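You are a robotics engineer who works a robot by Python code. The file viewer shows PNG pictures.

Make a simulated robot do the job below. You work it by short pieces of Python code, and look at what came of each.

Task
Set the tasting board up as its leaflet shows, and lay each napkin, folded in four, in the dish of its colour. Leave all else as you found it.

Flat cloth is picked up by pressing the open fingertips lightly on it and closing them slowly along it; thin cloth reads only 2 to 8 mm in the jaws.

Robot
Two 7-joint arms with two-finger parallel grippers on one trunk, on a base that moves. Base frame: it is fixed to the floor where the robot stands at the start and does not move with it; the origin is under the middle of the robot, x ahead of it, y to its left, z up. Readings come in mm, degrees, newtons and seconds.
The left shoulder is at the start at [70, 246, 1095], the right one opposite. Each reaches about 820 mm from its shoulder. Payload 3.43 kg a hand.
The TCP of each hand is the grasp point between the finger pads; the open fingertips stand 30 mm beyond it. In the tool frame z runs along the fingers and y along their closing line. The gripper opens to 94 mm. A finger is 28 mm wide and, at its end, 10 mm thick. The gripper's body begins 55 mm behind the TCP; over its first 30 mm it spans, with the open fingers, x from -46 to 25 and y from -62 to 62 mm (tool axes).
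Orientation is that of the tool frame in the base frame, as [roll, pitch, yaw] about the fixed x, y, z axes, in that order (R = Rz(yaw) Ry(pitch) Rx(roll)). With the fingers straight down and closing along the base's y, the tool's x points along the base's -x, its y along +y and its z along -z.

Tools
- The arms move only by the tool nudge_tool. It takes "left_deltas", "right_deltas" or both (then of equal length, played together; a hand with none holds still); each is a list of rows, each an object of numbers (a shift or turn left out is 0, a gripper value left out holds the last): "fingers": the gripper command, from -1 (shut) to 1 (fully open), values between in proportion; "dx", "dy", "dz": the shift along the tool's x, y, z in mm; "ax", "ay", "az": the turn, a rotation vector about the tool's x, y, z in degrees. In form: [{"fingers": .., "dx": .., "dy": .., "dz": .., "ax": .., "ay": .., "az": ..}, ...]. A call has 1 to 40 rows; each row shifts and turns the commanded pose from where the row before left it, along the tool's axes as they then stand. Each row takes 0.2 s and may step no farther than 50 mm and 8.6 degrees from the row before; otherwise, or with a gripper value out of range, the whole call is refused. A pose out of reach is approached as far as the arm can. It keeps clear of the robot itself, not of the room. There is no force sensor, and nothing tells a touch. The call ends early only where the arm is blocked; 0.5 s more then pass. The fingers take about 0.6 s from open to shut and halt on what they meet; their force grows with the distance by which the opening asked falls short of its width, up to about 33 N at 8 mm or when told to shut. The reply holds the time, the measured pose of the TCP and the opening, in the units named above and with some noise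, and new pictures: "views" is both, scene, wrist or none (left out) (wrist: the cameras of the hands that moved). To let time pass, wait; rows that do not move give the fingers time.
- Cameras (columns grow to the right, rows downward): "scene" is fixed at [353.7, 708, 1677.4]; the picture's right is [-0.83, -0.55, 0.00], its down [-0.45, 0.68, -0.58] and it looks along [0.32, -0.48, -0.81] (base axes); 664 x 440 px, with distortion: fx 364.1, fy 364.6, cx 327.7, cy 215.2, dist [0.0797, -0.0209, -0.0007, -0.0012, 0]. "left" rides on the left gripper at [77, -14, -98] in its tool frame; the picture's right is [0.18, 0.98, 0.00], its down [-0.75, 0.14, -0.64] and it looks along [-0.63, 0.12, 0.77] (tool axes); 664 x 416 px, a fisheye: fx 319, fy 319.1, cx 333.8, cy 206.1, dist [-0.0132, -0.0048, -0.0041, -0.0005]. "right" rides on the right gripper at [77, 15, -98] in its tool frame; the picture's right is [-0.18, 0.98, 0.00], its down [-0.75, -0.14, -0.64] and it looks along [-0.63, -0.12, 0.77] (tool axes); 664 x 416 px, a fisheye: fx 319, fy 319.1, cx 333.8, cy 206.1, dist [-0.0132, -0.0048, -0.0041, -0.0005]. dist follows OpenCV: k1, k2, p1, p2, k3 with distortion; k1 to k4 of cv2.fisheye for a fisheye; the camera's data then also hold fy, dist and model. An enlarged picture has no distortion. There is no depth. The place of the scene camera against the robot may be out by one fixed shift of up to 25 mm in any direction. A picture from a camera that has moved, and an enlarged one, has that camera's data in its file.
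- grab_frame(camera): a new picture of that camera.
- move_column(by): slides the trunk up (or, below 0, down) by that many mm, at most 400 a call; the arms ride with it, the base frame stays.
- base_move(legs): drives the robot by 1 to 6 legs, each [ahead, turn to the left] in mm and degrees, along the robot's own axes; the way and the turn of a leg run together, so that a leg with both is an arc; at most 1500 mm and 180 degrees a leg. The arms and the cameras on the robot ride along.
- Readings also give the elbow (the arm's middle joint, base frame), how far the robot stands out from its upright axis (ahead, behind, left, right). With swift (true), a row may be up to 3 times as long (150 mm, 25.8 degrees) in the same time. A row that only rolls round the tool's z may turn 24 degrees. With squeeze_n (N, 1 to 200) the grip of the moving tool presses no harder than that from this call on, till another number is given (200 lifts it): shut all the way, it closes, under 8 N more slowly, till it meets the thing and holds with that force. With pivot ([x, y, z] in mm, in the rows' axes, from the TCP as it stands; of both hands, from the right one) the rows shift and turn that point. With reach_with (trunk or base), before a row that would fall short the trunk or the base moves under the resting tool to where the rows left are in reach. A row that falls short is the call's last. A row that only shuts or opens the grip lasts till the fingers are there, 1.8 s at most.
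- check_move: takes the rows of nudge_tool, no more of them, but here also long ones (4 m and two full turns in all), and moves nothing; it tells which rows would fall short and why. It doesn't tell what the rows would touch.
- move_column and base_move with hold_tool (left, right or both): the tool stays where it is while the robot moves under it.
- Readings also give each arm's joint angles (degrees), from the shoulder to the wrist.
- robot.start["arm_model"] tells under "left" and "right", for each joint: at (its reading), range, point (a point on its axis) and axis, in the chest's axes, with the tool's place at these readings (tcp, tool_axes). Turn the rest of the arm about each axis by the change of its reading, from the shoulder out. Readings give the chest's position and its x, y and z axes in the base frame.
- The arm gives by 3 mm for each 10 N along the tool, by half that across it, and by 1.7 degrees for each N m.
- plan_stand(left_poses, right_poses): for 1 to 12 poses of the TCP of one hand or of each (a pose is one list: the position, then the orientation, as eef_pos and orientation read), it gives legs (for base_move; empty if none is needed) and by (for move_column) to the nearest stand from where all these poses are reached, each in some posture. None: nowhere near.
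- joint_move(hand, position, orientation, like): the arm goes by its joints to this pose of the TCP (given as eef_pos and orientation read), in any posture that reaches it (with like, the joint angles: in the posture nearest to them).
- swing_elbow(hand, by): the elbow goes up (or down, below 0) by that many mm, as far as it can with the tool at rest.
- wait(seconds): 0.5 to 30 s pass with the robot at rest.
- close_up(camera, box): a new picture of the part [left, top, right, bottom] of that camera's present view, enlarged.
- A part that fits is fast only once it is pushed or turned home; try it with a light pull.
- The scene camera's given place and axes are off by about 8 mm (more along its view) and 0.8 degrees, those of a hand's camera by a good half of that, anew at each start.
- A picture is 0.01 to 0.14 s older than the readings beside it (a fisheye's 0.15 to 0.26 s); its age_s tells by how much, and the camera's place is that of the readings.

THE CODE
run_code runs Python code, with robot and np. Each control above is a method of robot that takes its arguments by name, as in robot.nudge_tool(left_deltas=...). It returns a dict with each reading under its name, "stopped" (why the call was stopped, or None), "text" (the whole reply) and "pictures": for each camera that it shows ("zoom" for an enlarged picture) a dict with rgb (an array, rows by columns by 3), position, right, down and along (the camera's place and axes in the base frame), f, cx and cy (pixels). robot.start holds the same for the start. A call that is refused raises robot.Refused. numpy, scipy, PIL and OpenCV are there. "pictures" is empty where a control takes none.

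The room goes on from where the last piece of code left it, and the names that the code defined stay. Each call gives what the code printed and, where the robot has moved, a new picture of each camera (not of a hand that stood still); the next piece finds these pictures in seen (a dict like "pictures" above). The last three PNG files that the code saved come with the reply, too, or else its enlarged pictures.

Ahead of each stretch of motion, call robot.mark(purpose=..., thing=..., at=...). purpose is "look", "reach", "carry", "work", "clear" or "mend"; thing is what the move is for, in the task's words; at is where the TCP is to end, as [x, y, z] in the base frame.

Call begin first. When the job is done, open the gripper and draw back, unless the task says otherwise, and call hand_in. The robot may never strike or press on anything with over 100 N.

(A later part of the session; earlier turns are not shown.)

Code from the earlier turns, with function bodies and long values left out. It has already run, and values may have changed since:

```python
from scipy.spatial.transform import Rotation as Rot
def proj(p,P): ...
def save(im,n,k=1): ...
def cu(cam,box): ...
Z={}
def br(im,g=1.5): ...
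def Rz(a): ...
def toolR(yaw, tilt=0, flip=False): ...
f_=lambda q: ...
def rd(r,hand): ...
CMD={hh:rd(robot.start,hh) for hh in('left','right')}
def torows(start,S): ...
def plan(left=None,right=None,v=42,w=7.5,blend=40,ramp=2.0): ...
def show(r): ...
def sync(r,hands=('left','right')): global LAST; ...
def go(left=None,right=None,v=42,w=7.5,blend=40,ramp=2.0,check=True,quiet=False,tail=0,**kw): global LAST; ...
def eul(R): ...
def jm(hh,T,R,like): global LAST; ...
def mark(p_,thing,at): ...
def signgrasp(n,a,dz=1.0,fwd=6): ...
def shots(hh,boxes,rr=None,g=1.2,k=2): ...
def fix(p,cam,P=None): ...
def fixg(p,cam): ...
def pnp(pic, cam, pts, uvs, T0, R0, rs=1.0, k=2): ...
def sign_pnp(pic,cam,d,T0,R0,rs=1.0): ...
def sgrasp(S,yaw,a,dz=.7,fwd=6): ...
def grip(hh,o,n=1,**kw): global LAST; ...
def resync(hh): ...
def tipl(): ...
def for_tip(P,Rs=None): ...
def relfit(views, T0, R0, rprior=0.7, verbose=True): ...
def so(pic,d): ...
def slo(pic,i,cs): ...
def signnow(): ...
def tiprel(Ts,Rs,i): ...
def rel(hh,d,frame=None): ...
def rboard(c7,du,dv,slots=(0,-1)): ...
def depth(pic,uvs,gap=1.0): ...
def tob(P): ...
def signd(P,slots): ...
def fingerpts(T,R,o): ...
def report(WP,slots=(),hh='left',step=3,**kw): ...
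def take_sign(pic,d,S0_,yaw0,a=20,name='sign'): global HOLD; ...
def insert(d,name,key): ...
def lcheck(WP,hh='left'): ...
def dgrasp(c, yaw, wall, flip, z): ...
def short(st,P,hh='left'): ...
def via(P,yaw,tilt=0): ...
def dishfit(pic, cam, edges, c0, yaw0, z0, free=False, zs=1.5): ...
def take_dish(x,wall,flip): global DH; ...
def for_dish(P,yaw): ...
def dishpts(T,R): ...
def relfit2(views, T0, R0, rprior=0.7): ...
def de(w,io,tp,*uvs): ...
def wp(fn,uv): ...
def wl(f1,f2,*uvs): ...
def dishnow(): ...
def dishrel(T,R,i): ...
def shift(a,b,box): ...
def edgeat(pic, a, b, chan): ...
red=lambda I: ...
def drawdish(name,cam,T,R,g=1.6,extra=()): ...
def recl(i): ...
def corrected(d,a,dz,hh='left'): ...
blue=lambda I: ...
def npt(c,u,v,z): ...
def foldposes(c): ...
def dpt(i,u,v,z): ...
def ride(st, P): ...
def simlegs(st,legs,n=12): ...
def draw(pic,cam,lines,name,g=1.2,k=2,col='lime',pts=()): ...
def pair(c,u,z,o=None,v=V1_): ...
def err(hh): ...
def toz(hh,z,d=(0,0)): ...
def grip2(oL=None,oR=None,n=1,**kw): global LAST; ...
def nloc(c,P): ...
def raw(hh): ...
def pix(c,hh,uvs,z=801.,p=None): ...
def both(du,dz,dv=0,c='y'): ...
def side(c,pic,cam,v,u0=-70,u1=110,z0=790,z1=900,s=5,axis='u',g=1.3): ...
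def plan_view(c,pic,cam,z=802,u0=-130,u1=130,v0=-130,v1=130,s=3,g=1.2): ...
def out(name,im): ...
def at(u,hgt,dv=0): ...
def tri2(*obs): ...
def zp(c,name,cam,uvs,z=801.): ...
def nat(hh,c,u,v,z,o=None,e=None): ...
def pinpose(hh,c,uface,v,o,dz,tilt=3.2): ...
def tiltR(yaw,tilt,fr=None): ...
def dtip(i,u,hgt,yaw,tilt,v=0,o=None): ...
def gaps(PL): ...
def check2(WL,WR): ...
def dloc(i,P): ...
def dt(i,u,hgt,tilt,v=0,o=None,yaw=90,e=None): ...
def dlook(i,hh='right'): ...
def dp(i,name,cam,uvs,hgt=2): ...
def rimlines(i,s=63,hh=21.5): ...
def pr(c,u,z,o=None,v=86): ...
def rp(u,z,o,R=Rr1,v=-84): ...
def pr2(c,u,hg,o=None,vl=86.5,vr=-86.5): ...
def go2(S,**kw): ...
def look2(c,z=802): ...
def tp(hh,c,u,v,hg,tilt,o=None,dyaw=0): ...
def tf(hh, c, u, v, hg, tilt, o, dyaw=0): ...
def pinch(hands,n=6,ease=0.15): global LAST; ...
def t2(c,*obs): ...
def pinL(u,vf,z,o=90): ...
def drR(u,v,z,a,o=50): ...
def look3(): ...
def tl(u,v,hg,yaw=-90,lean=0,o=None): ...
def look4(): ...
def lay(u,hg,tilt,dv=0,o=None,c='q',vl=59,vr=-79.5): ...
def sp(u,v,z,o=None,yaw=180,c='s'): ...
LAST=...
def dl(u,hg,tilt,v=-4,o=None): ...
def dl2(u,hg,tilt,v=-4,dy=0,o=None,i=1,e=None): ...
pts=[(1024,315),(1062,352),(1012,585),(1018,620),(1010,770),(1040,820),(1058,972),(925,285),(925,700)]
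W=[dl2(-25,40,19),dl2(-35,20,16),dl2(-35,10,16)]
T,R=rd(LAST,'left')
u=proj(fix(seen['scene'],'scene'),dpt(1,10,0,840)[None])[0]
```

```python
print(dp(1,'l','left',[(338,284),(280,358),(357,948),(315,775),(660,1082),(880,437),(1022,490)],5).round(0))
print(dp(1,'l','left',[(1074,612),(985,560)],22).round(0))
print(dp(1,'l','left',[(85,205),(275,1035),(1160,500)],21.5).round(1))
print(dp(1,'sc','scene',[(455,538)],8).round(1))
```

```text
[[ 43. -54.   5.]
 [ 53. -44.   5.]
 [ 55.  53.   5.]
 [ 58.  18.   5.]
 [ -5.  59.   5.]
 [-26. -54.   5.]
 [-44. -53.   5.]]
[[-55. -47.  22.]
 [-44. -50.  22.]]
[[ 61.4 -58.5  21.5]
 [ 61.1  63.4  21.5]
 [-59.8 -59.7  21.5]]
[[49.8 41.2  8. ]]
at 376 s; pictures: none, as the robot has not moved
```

```python
mark('clear','pink napkin',dl2(-70,80,16)[0])
grip('left',10,n=1)
go([dl2(-35.5,17,16,o=10),dl2(-39,30,16,o=11),dl2(-62,85,14,o=24)],v=12,w=4,blend=8)
shots('left',{'l':[170,10,430,270]},g=1.6)
u=proj(fix(seen['scene'],'scene'),dpt(1,10,0,840)[None])[0]
Z['sc']=cu('scene',[int(u[0]-45),int(u[1]-45),int(u[0]+45),int(u[1]+45)]); save(br(Z['sc']['rgb'],1.6),'sc.png',2)
```

```text
None t 376.6 base [201.6, 325.5, -12.0] chest [197.9, 322.2, 1258.3]
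  left [766.1 534.2 853. ] [-163.9, 0.0, -84.9] open 9.9 err [0.46 0.28 0.76] [ 0.01 -0.1   0.1 ] q [ 63.  62.  86.  98.  37.  68. -43.] elbow [ 509.  754. 1182.]
  right [567.   76.1 970.5] [-180.0, 0.3, -85.0] open 14.7 err [-0.99 -0.42  0.3 ] [ 0.3   0.03 -0.  ] q [128.  28.  31. 120. -59. -50. -27.] elbow [ 410.  -99. 1402.]
9 rows
None t 378.7 base [201.6, 325.5, -12.0] chest [198.0, 322.1, 1258.2]
  left [738.3 531.8 928.9] [-165.9, 0.1, -85.1] open 23.8 err [-1.45  0.14  1.39] [ 0.11 -0.09 -0.1 ] q [ 70.  69.  89. 112.  39.  80. -47.] elbow [ 492.  777. 1211.]
  right [567.1  76.  970.4] [-180.0, 0.3, -85.0] open 14.7 err [-0.89 -0.52  0.2 ] [ 0.3   0.03 -0.  ] q [128.  28.  31. 120. -59. -50. -27.] elbow [ 410.  -99. 1402.]
left given cam offset [ 76.3  -12.19 -97.29]
at 379 s; pictures: scene, left, l.png, sc.png
```

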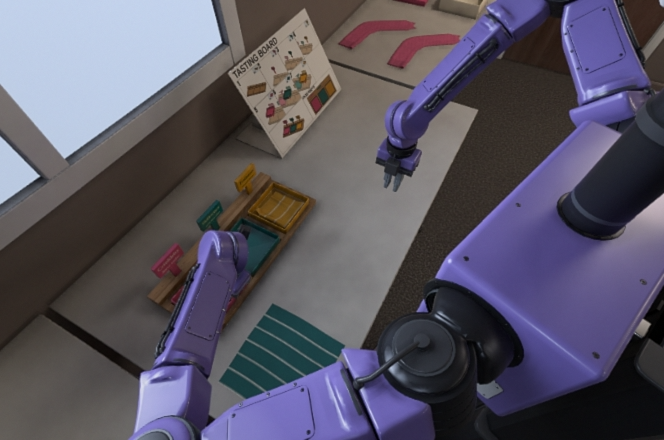

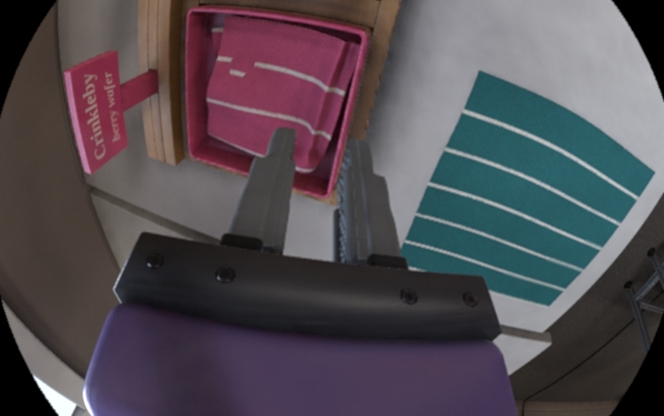

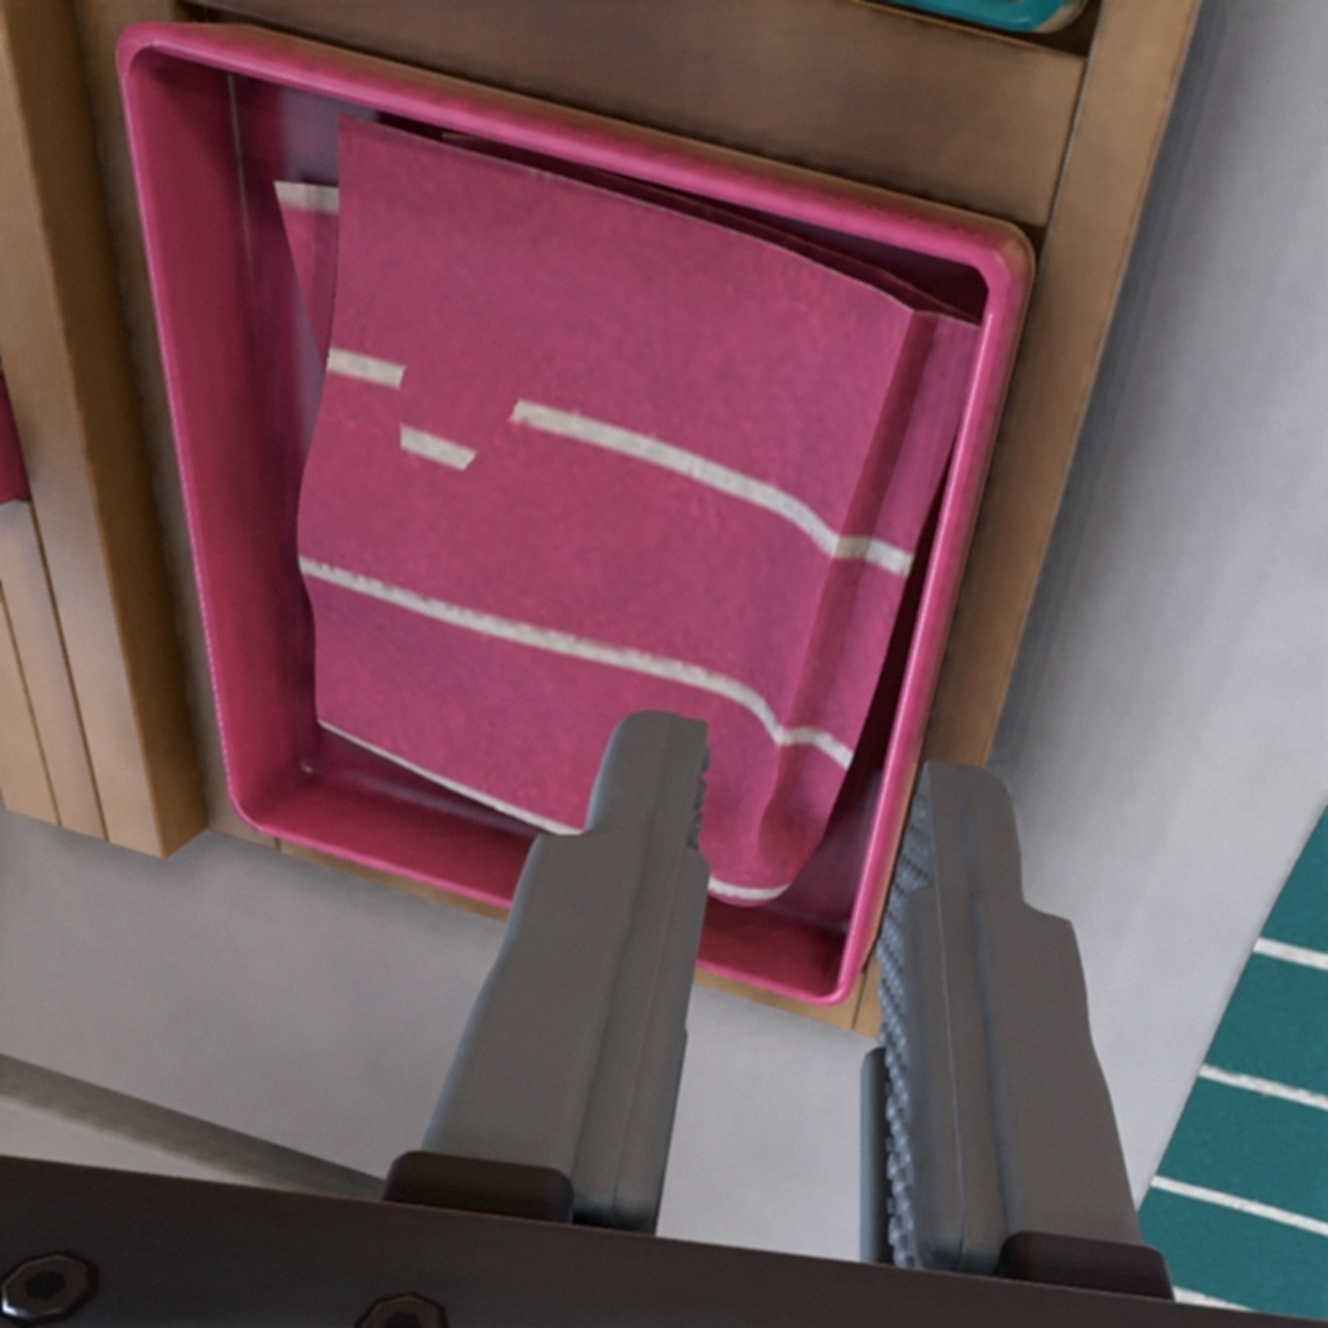

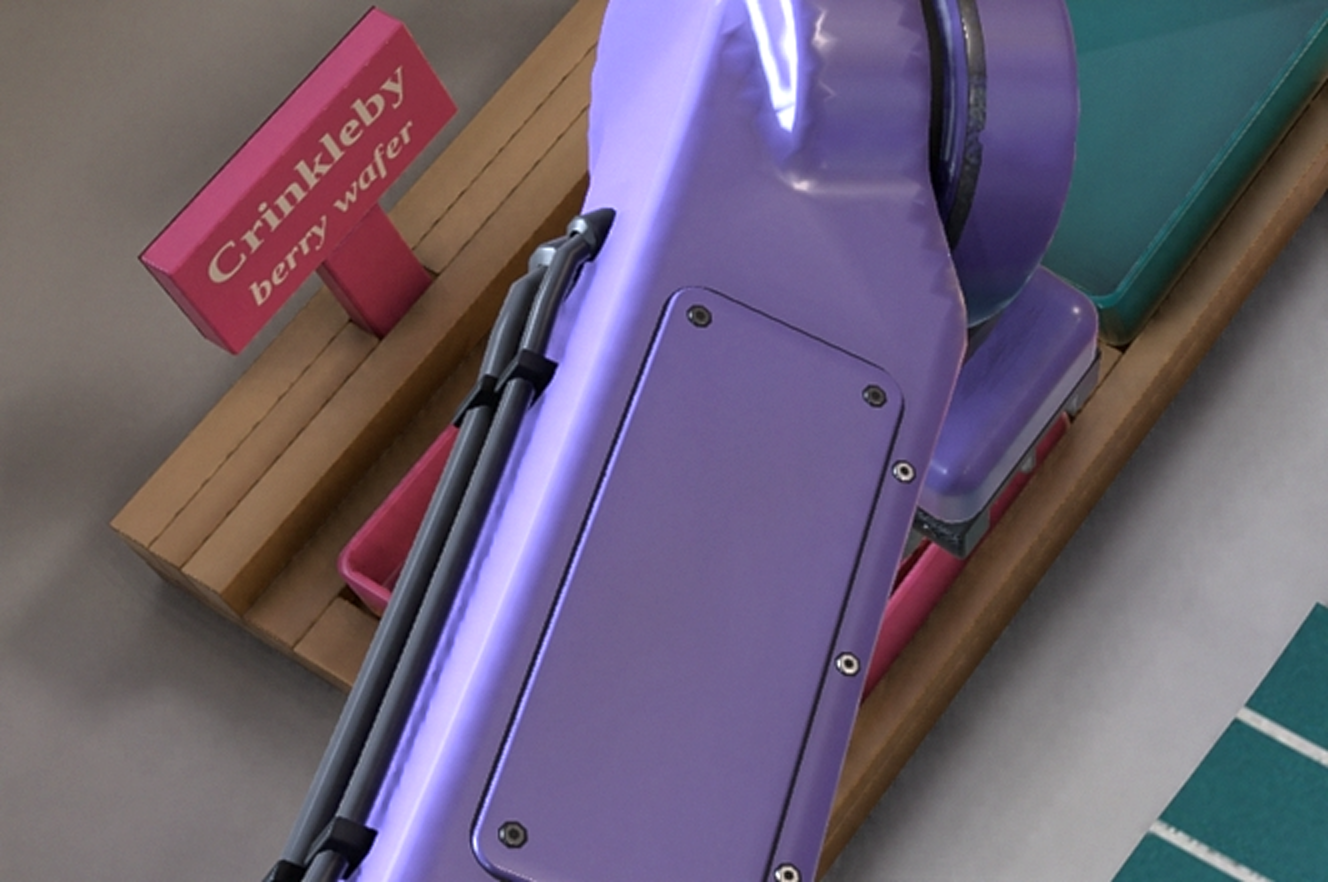

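```python
shots('left',{'l2':[205,8,285,68],'l3':[310,25,375,90]},g=1.9)
print(dp(1,'l','left',[(338,115),(275,183),(445,135),(318,720),(980,325),(800,885)],4).round(0))
```

```text
left given cam offset [ 76.3  -12.19 -97.29]
[[ 44. -53.   4.]
 [ 56. -42.   4.]
 [ 26. -54.   4.]
 [ 57.  53.   4.]
 [-60. -48.   4.]
 [-48.  57.   4.]]
at 379 s; pictures: l2.png, l3.png
```

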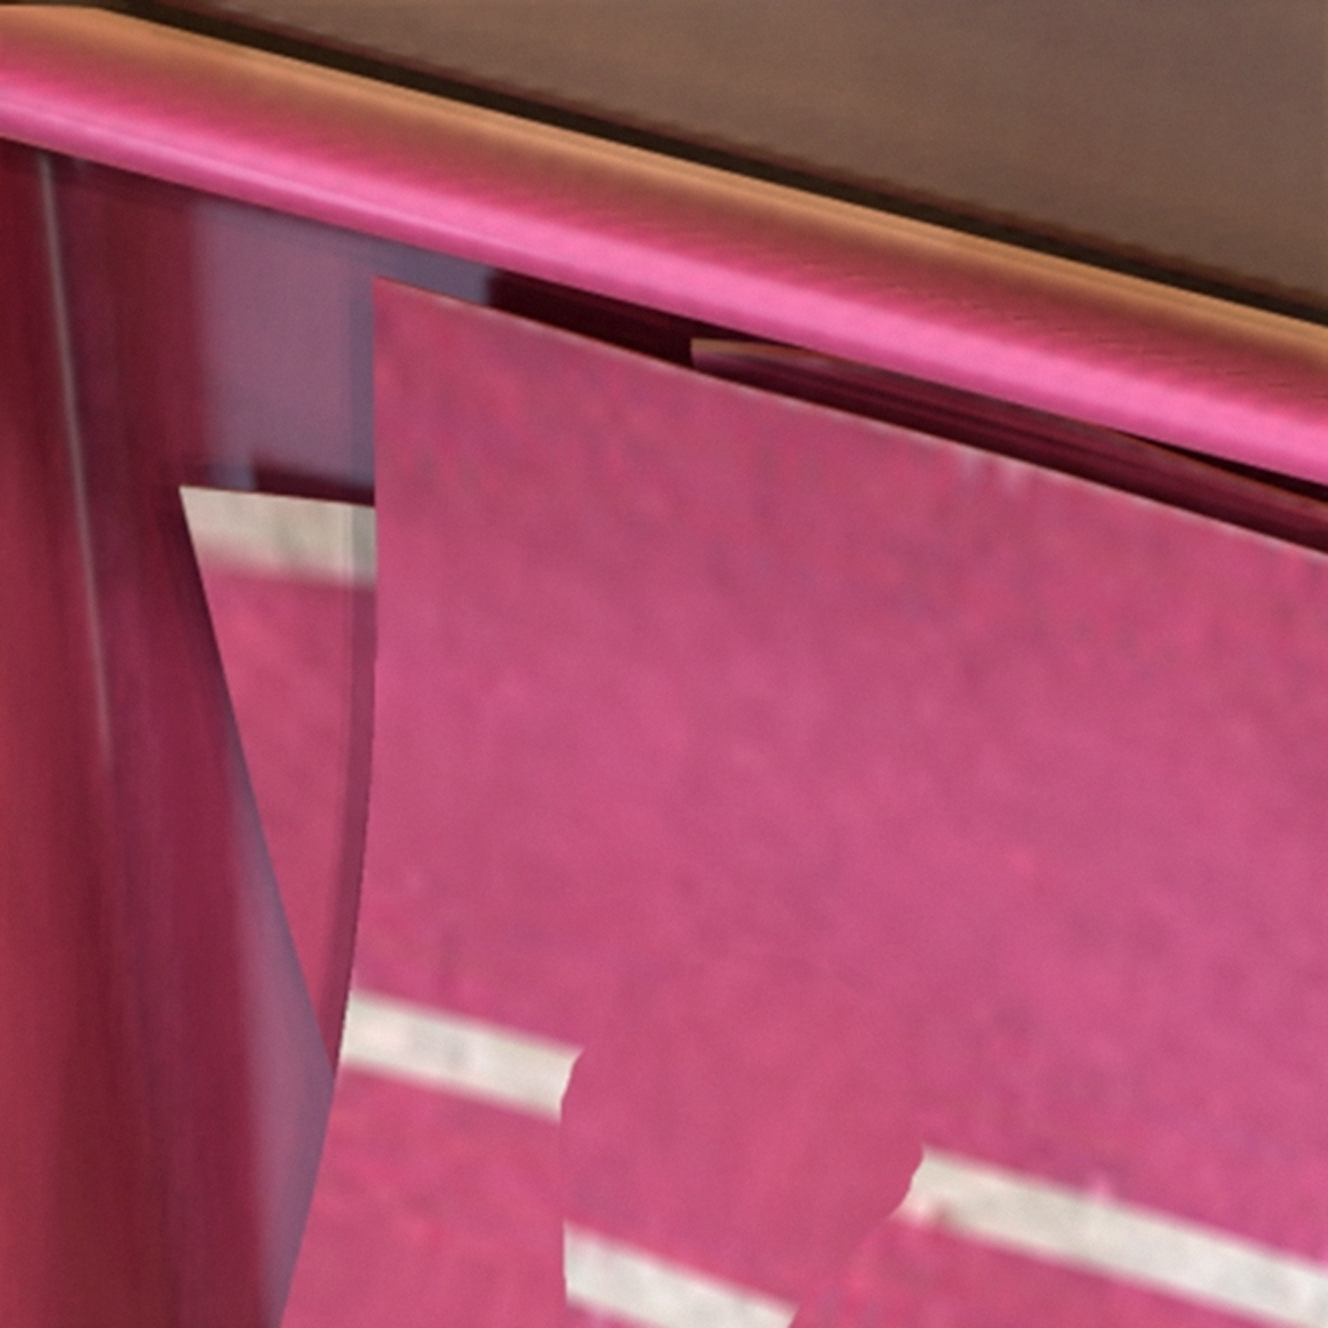

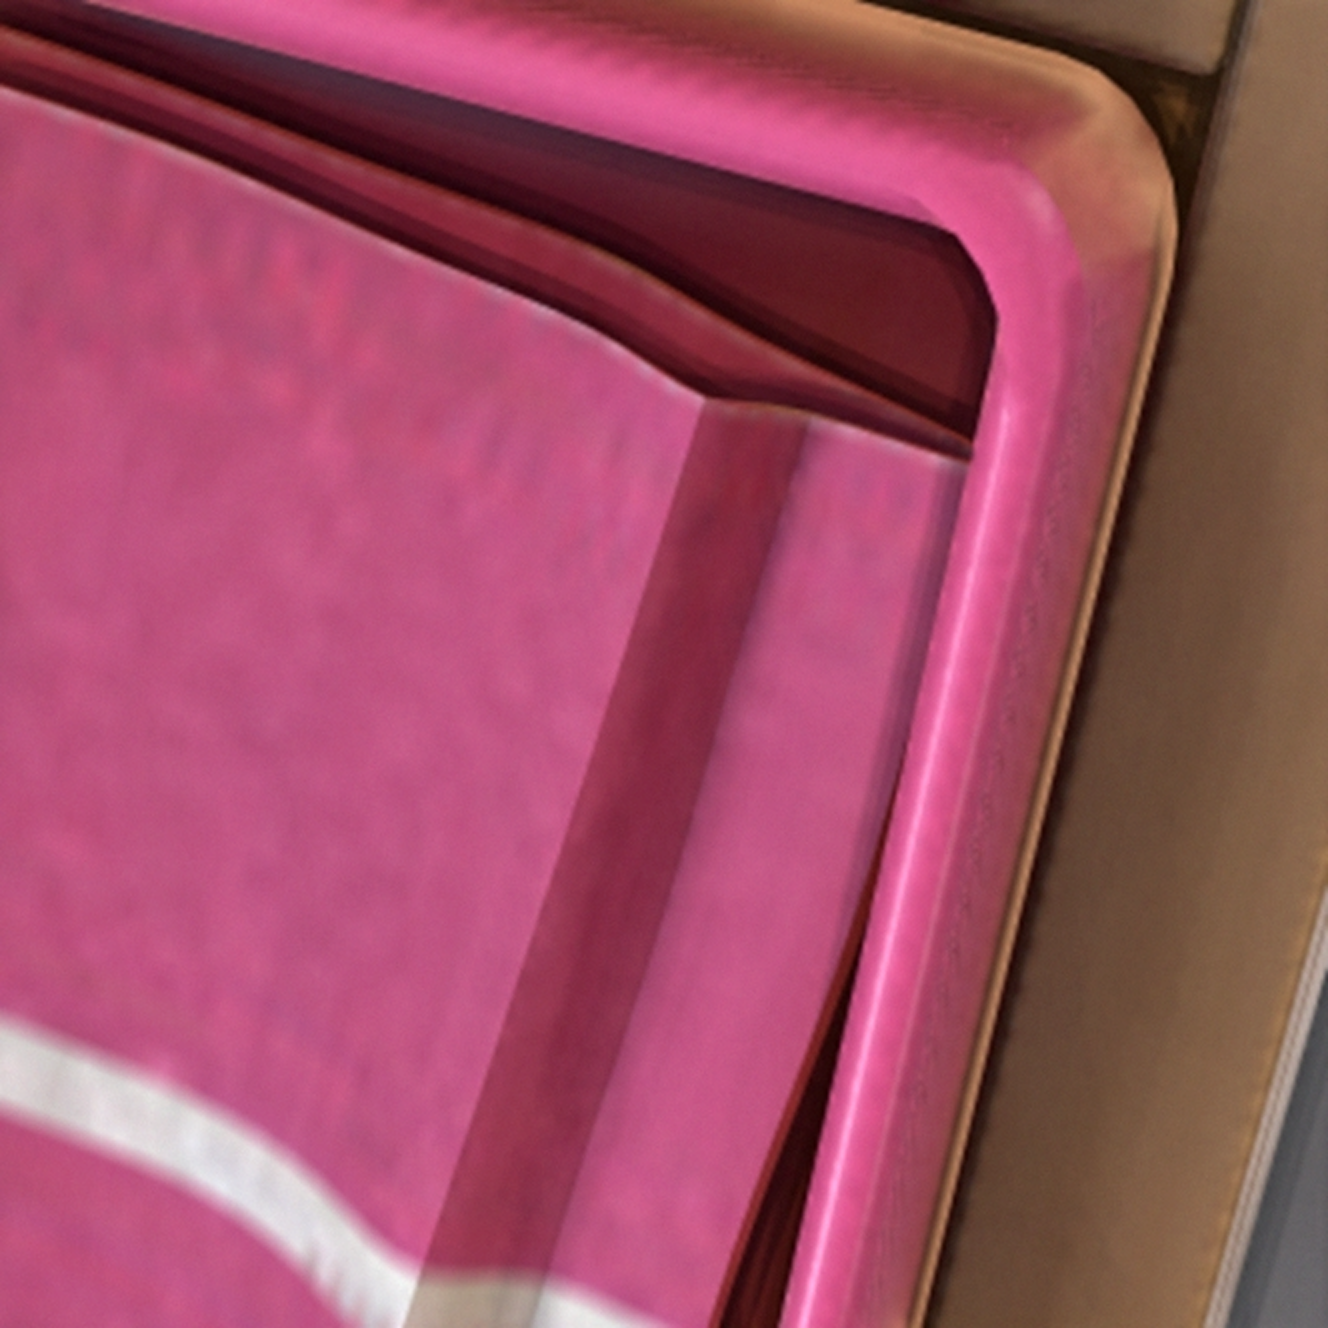

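```python
def P6(w): return [float(x) for x in np.r_[w[0],Rot.from_matrix(w[1]).as_euler('xyz',degrees=True)]]
eL=np.zeros(3); eR=np.zeros(3)
LP=[pr('t',3,829,44)[0],pr2('t',85,105)[0],tp('left','t',-20,86,11,40),tp('left','t',-50,100,70,25)]
RP=[pr('t',3,829,44)[1],pr2('t',85,105)[1],tp('right','t',-20,-86,11,40),(npt('t',15,0,829),toolR(185),44),(npt('t',15,0,960),toolR(185),44),dt(0,68,102,36,-4),dt(0,-35,10,16,-4)]
print(robot.plan_stand(left_poses=[P6(w) for w in LP],right_poses=[P6(w) for w in RP])['text'])
am=robot.start['arm_model']; print({k:(v if k!='joints' else len(v)) for k,v in am['left'].items()} if isinstance(am['left'],dict) else am['left'])
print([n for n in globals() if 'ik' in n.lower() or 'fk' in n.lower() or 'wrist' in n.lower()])
```

```text
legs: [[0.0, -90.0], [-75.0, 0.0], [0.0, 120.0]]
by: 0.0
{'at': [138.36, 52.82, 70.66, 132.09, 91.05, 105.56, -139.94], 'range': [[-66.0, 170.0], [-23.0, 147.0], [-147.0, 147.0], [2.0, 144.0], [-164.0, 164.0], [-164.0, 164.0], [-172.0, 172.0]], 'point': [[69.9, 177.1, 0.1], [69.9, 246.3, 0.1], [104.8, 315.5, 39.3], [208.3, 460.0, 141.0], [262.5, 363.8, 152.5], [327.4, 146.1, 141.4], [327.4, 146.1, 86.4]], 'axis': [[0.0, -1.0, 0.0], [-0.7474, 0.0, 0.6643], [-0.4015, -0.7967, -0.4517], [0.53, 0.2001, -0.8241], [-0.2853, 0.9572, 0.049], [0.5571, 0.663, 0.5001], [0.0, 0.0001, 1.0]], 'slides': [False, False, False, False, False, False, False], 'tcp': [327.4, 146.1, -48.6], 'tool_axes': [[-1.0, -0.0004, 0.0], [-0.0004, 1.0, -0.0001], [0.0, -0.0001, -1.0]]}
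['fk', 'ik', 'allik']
at 379 s; pictures: scene
```

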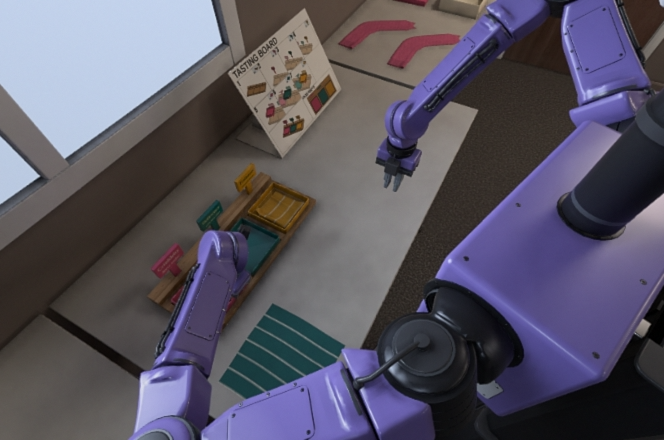

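```python
for hd in(14,18,22,26,30):
    s=''
    for hh,PP,sy in(('left',LP,246.3),('right',RP,-246.3)):
        S0=np.r_[198,322,1260]+Rz(hd)@[70,sy,0]
        s+=hh+str([int(np.linalg.norm(w[0]-w[1][:,2]*190-S0)) for w in PP])+' '
    print(hd,s)
for hh,sy in(('left',246.3),('right',-246.3)):
    S0=np.r_[198,322,1260]+Rz(-12)@[70,sy,0]; w=lay(-56,11,40,8)[0 if hh=='left' else 1]; print(hh,np.linalg.norm(w[0]-w[1][:,2]*190-S0))
```

```text
14 left[428, 455, 339, 285] right[511, 522, 467, 580, 539, 544, 537] 
18 left[442, 472, 349, 298] right[497, 505, 458, 566, 524, 527, 521] 
22 left[457, 489, 359, 311] right[483, 489, 448, 552, 509, 510, 504] 
26 left[473, 506, 371, 325] right[468, 472, 437, 538, 493, 493, 489] 
30 left[488, 524, 383, 340] right[453, 455, 427, 523, 477, 476, 473] 
left 351.52395338906007
right 357.0646313304333
at 379 s; pictures: none, as the robot has not moved
```

```python
mark('reach','teal napkin',pr('t',3,829,44)[0][0])
r=robot.base_move(legs=[[0,32]]); sync(r); show(r)
u=proj(fix(seen['scene'],'scene'),dpt(1,10,0,830)[None])[0]
Z['sc']=cu('scene',[int(u[0]-45),int(u[1]-45),int(u[0]+45),int(u[1]+45)]); save(br(Z['sc']['rgb'],1.6),'sc.png',2)
shots('left',{'l':[100,0,560,300]},g=1.4)
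```

```text
None t 380.8 base [197.7, 319.2, 19.9] chest [198.3, 321.8, 1258.3]
  left [546.8 785.2 927.8] [-165.8, 0.2, -53.1] open 23.8 err [0. 0. 0.] [0. 0. 0.] q [ 70.  69.  89. 111.  39.  80. -47.] elbow [ 207.  864. 1212.]
  right [641.7 309.  971. ] [-179.9, 0.2, -53.0] open 14.7 err [0. 0. 0.] [0. 0. 0.] q [128.  28.  31. 120. -59. -50. -27.] elbow [ 601.   77. 1401.]
left given cam offset [ 74.91 -13.4  -97.25]
at 381 s; pictures: scene, right, left, sc.png, l.png
```

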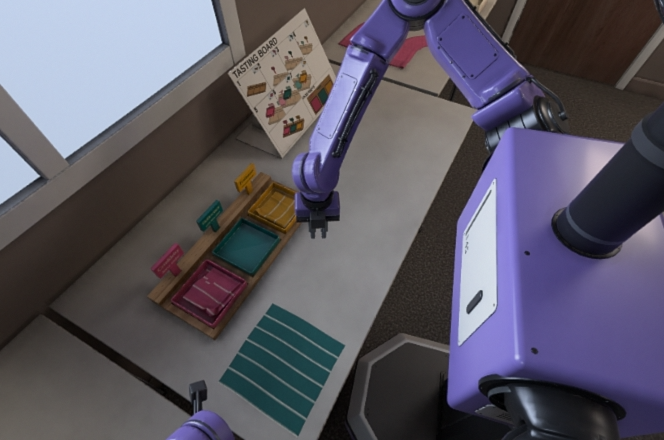

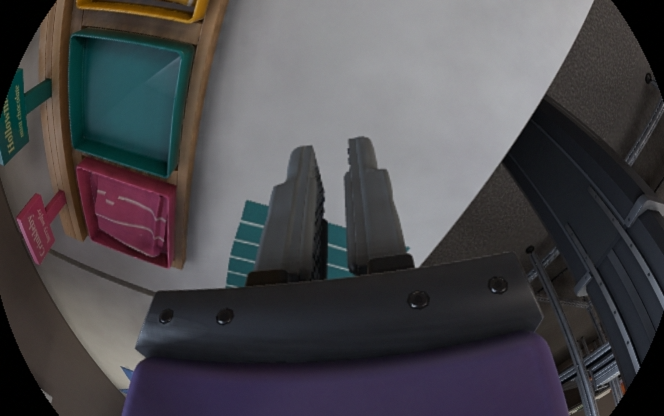

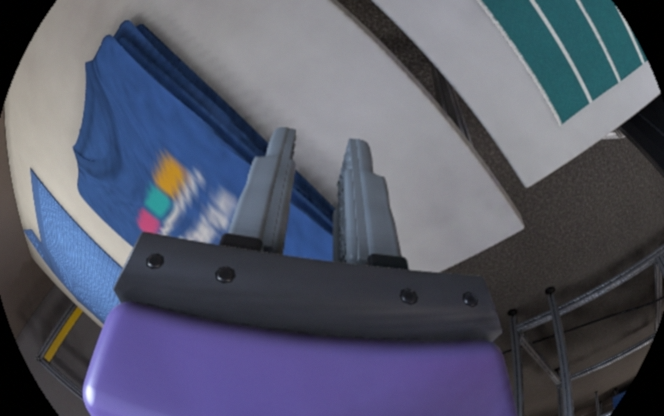

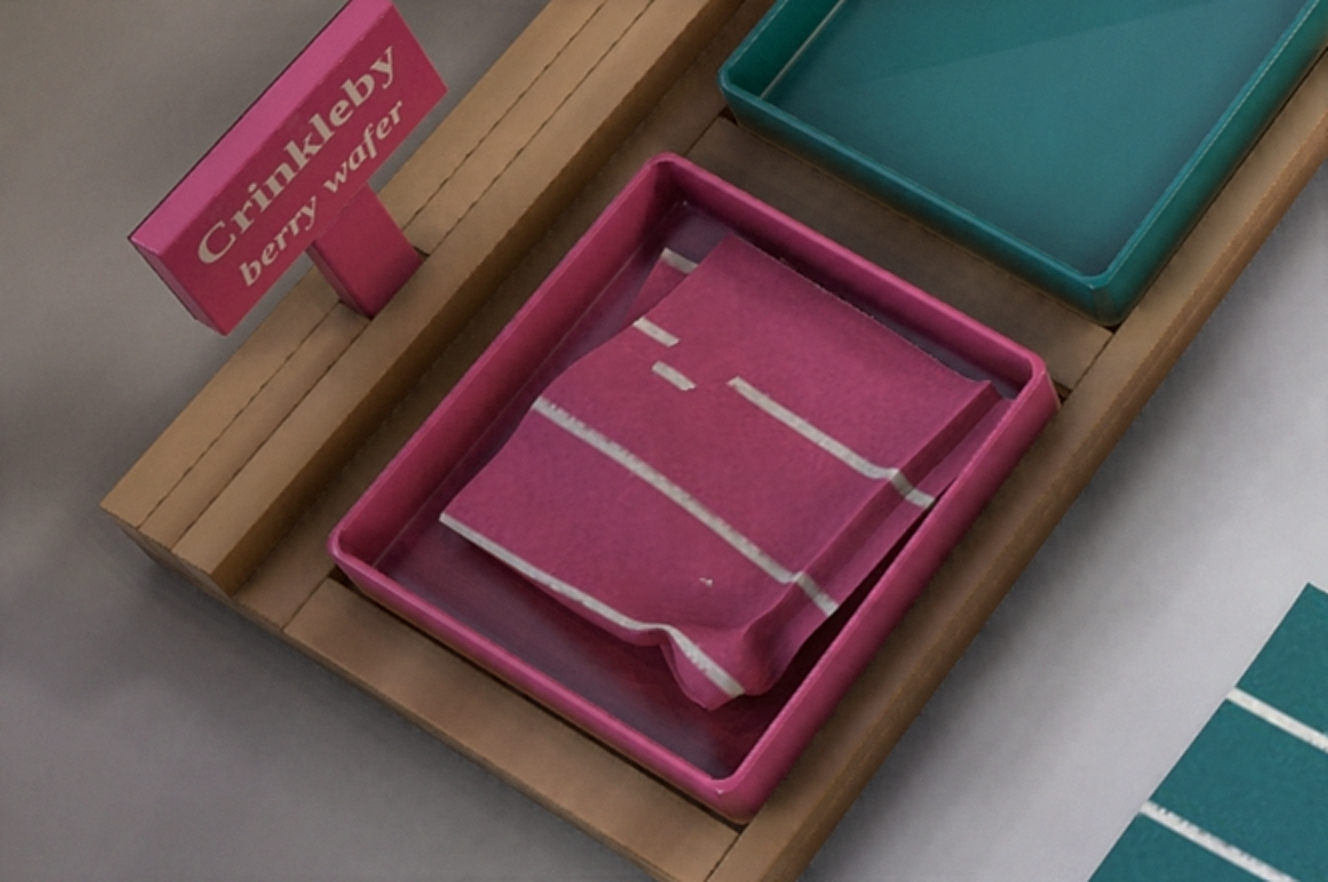

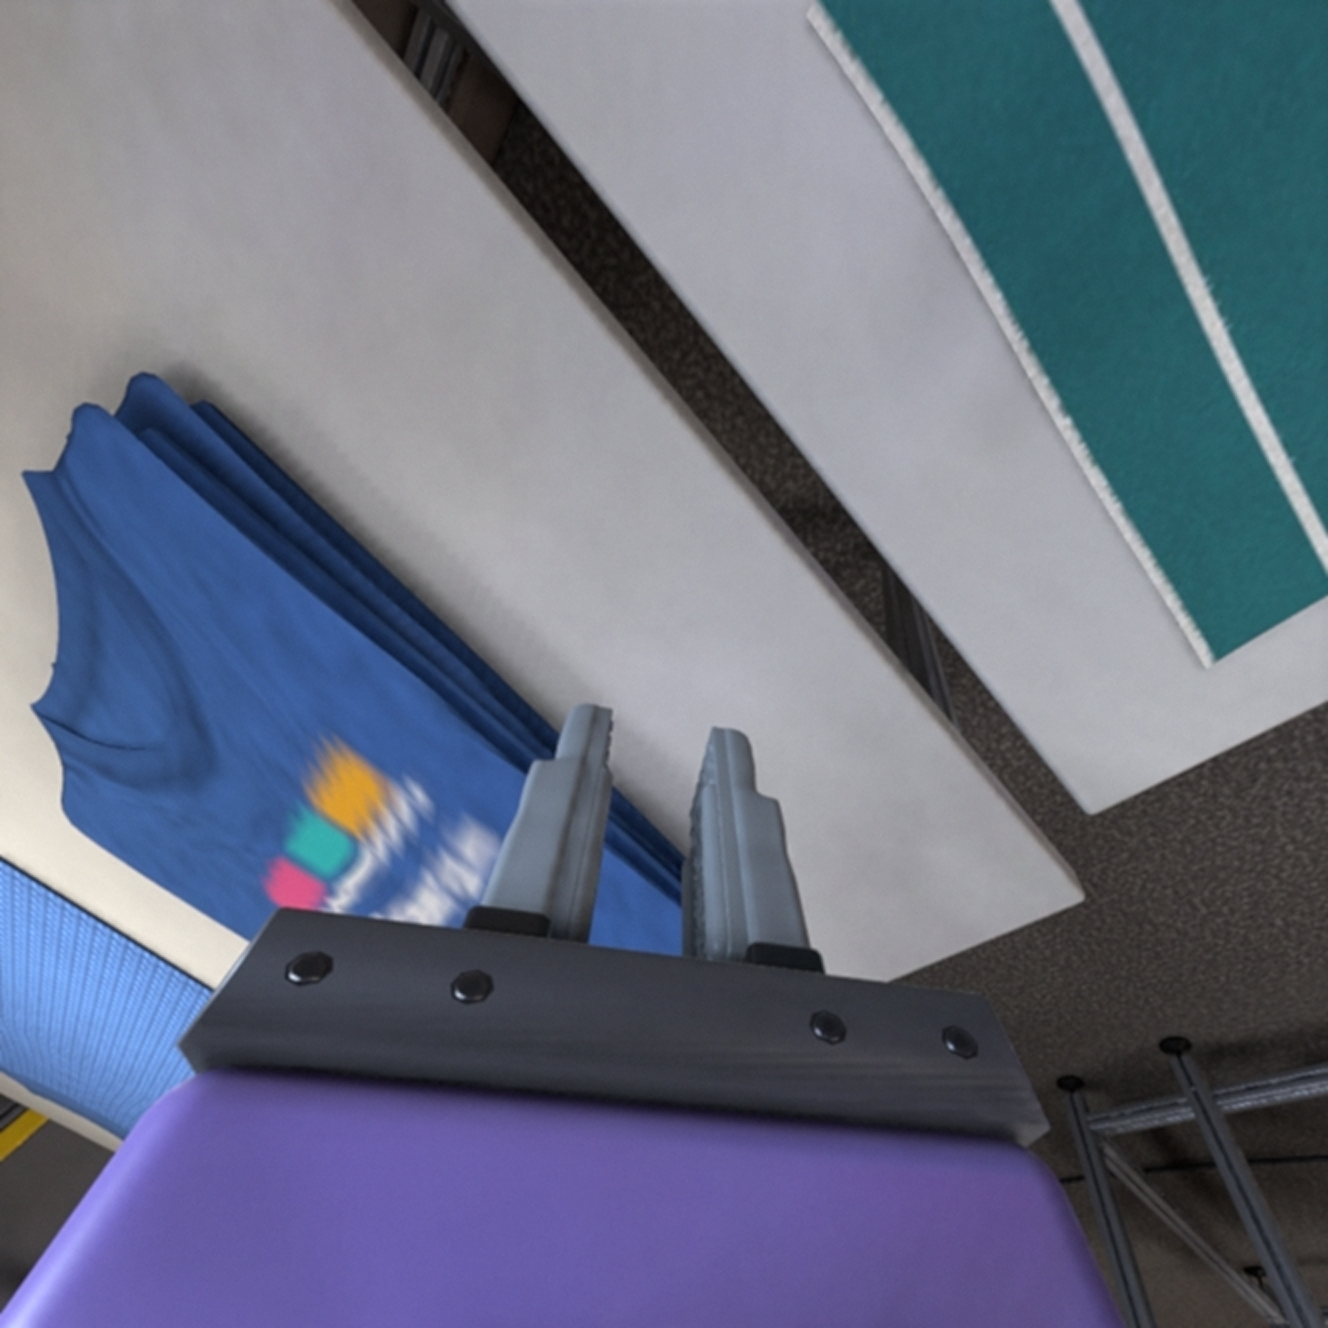

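```python
u=proj(fix(seen['scene'],'scene'),npt('t',0,0,800)[None])[0]
Z['sc']=cu('scene',[int(u[0]-75),int(u[1]-72),int(u[0]+75),int(u[1]+70)])
out('pv',np.hstack([plan_view('t',Z['sc'],'scene',801,s=2.5),plan_view('t',Z['l'],'left',801,s=2.5)]))
eL=np.array([-0.5,0.3,0.5]); eR=np.array([-0.5,0.,0.5])
hL,hR=pr('t',3,852,44)
WL=[(npt('t',0,150,925),toolR(205),36),(pr('t',3,885,44)[0][0],toolR(4.9+265),44),hL]
WR=[(npt('t',25,-160,945),toolR(110),30),pr('t',3,885,44)[1],hR]
PL=plan(WL,WR,v=30,w=8,blend=30); print(len(PL['left']),gaps(PL))
print(robot.check_move(**{hh+'_deltas':torows(CMD[hh],S) for hh,S in PL.items()})['text'])
S=[pr('t',3,829,44),pr2('t',85,105),(tp('left','t',-20,86,11,40),tp('right','t',-20,-86,11,40))]
print(check2(WL+[s[0] for s in S],WR+[s[1] for s in S]))
```

```text
21 77
every row is in reach
every row is in reach
at 381 s; pictures: scene, pv.png
```

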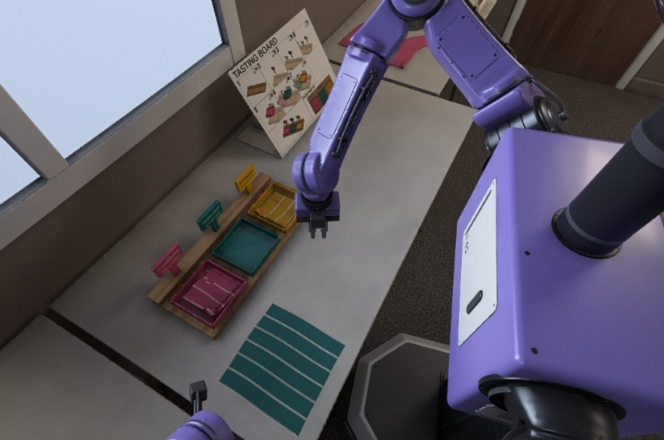

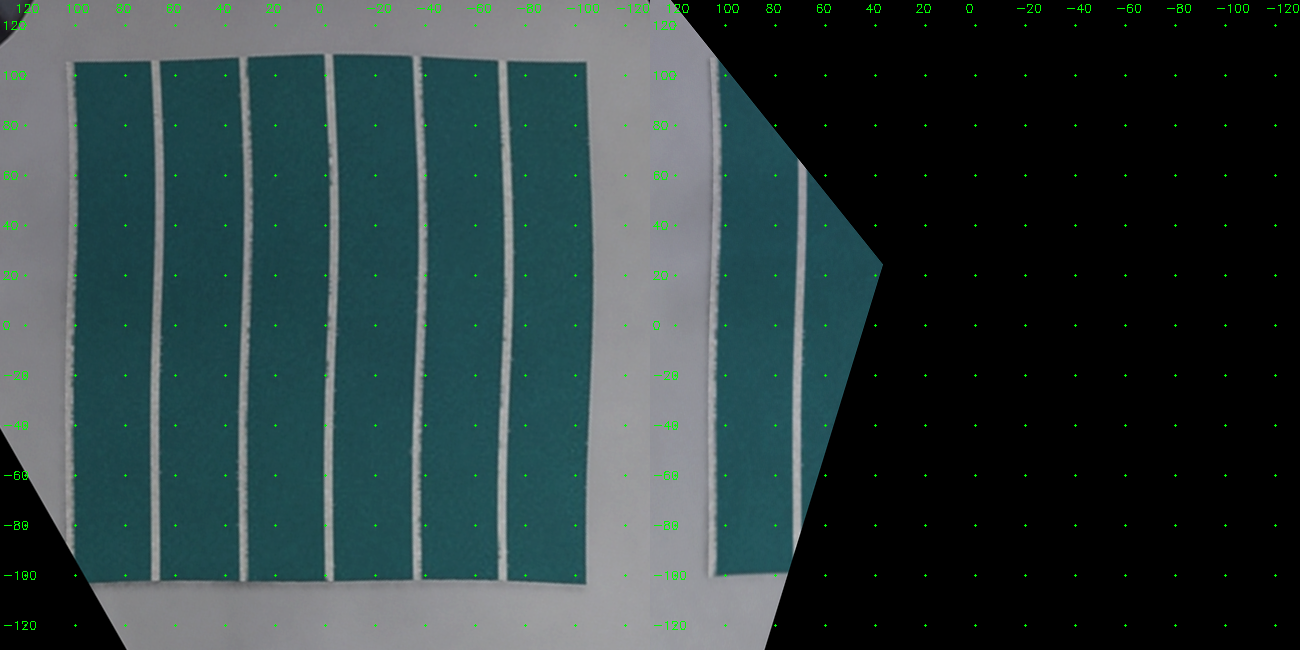

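```python
mark('reach','teal napkin',pr('t',3,829,44)[0][0])
go(WL,WR,v=30,w=8,blend=30)
shots('left',{'l':[70,0,600,300]},g=1.3); shots('right',{'r':[60,0,590,300]},g=1.3)
out('pv',np.hstack([plan_view('t',Z['l'],'left',801,v0=20,s=4),plan_view('t',Z['r'],'right',801,v1=-20,s=4)]))
for hh in('left','right'): print(nloc('t',rd(LAST,hh)[0]))
```

```text
21 rows
None t 386.0 base [197.6, 319.1, 19.9] chest [198.0, 322.4, 1258.4]
  left [552.8 653.  850.7] [-179.8, 0.2, 95.0] open 43.8 err [-0.18  1.1  -0.8 ] [-0.22  0.18  0.1 ] q [ 47.  47. 106. 102.  30.  96. 100.] elbow [ 268.  817. 1116.]
  right [567.1 481.9 851.7] [-180.0, -0.2, -85.2] open 43.1 err [-0.57  1.07  0.2 ] [-0.2  -0.02 -0.1 ] q [107. -14.  34.  92. -52. -38.  16.] elbow [ 574.  286. 1315.]
left given cam offset [ 77.43 -16.12 -97.42]
right given cam offset [ 77.67  14.82 -96.93]
[  3.38  86.77 850.7 ]
[  3.02 -84.93 851.7 ]
at 386 s; pictures: scene, right, left, l.png, r.png, pv.png
```

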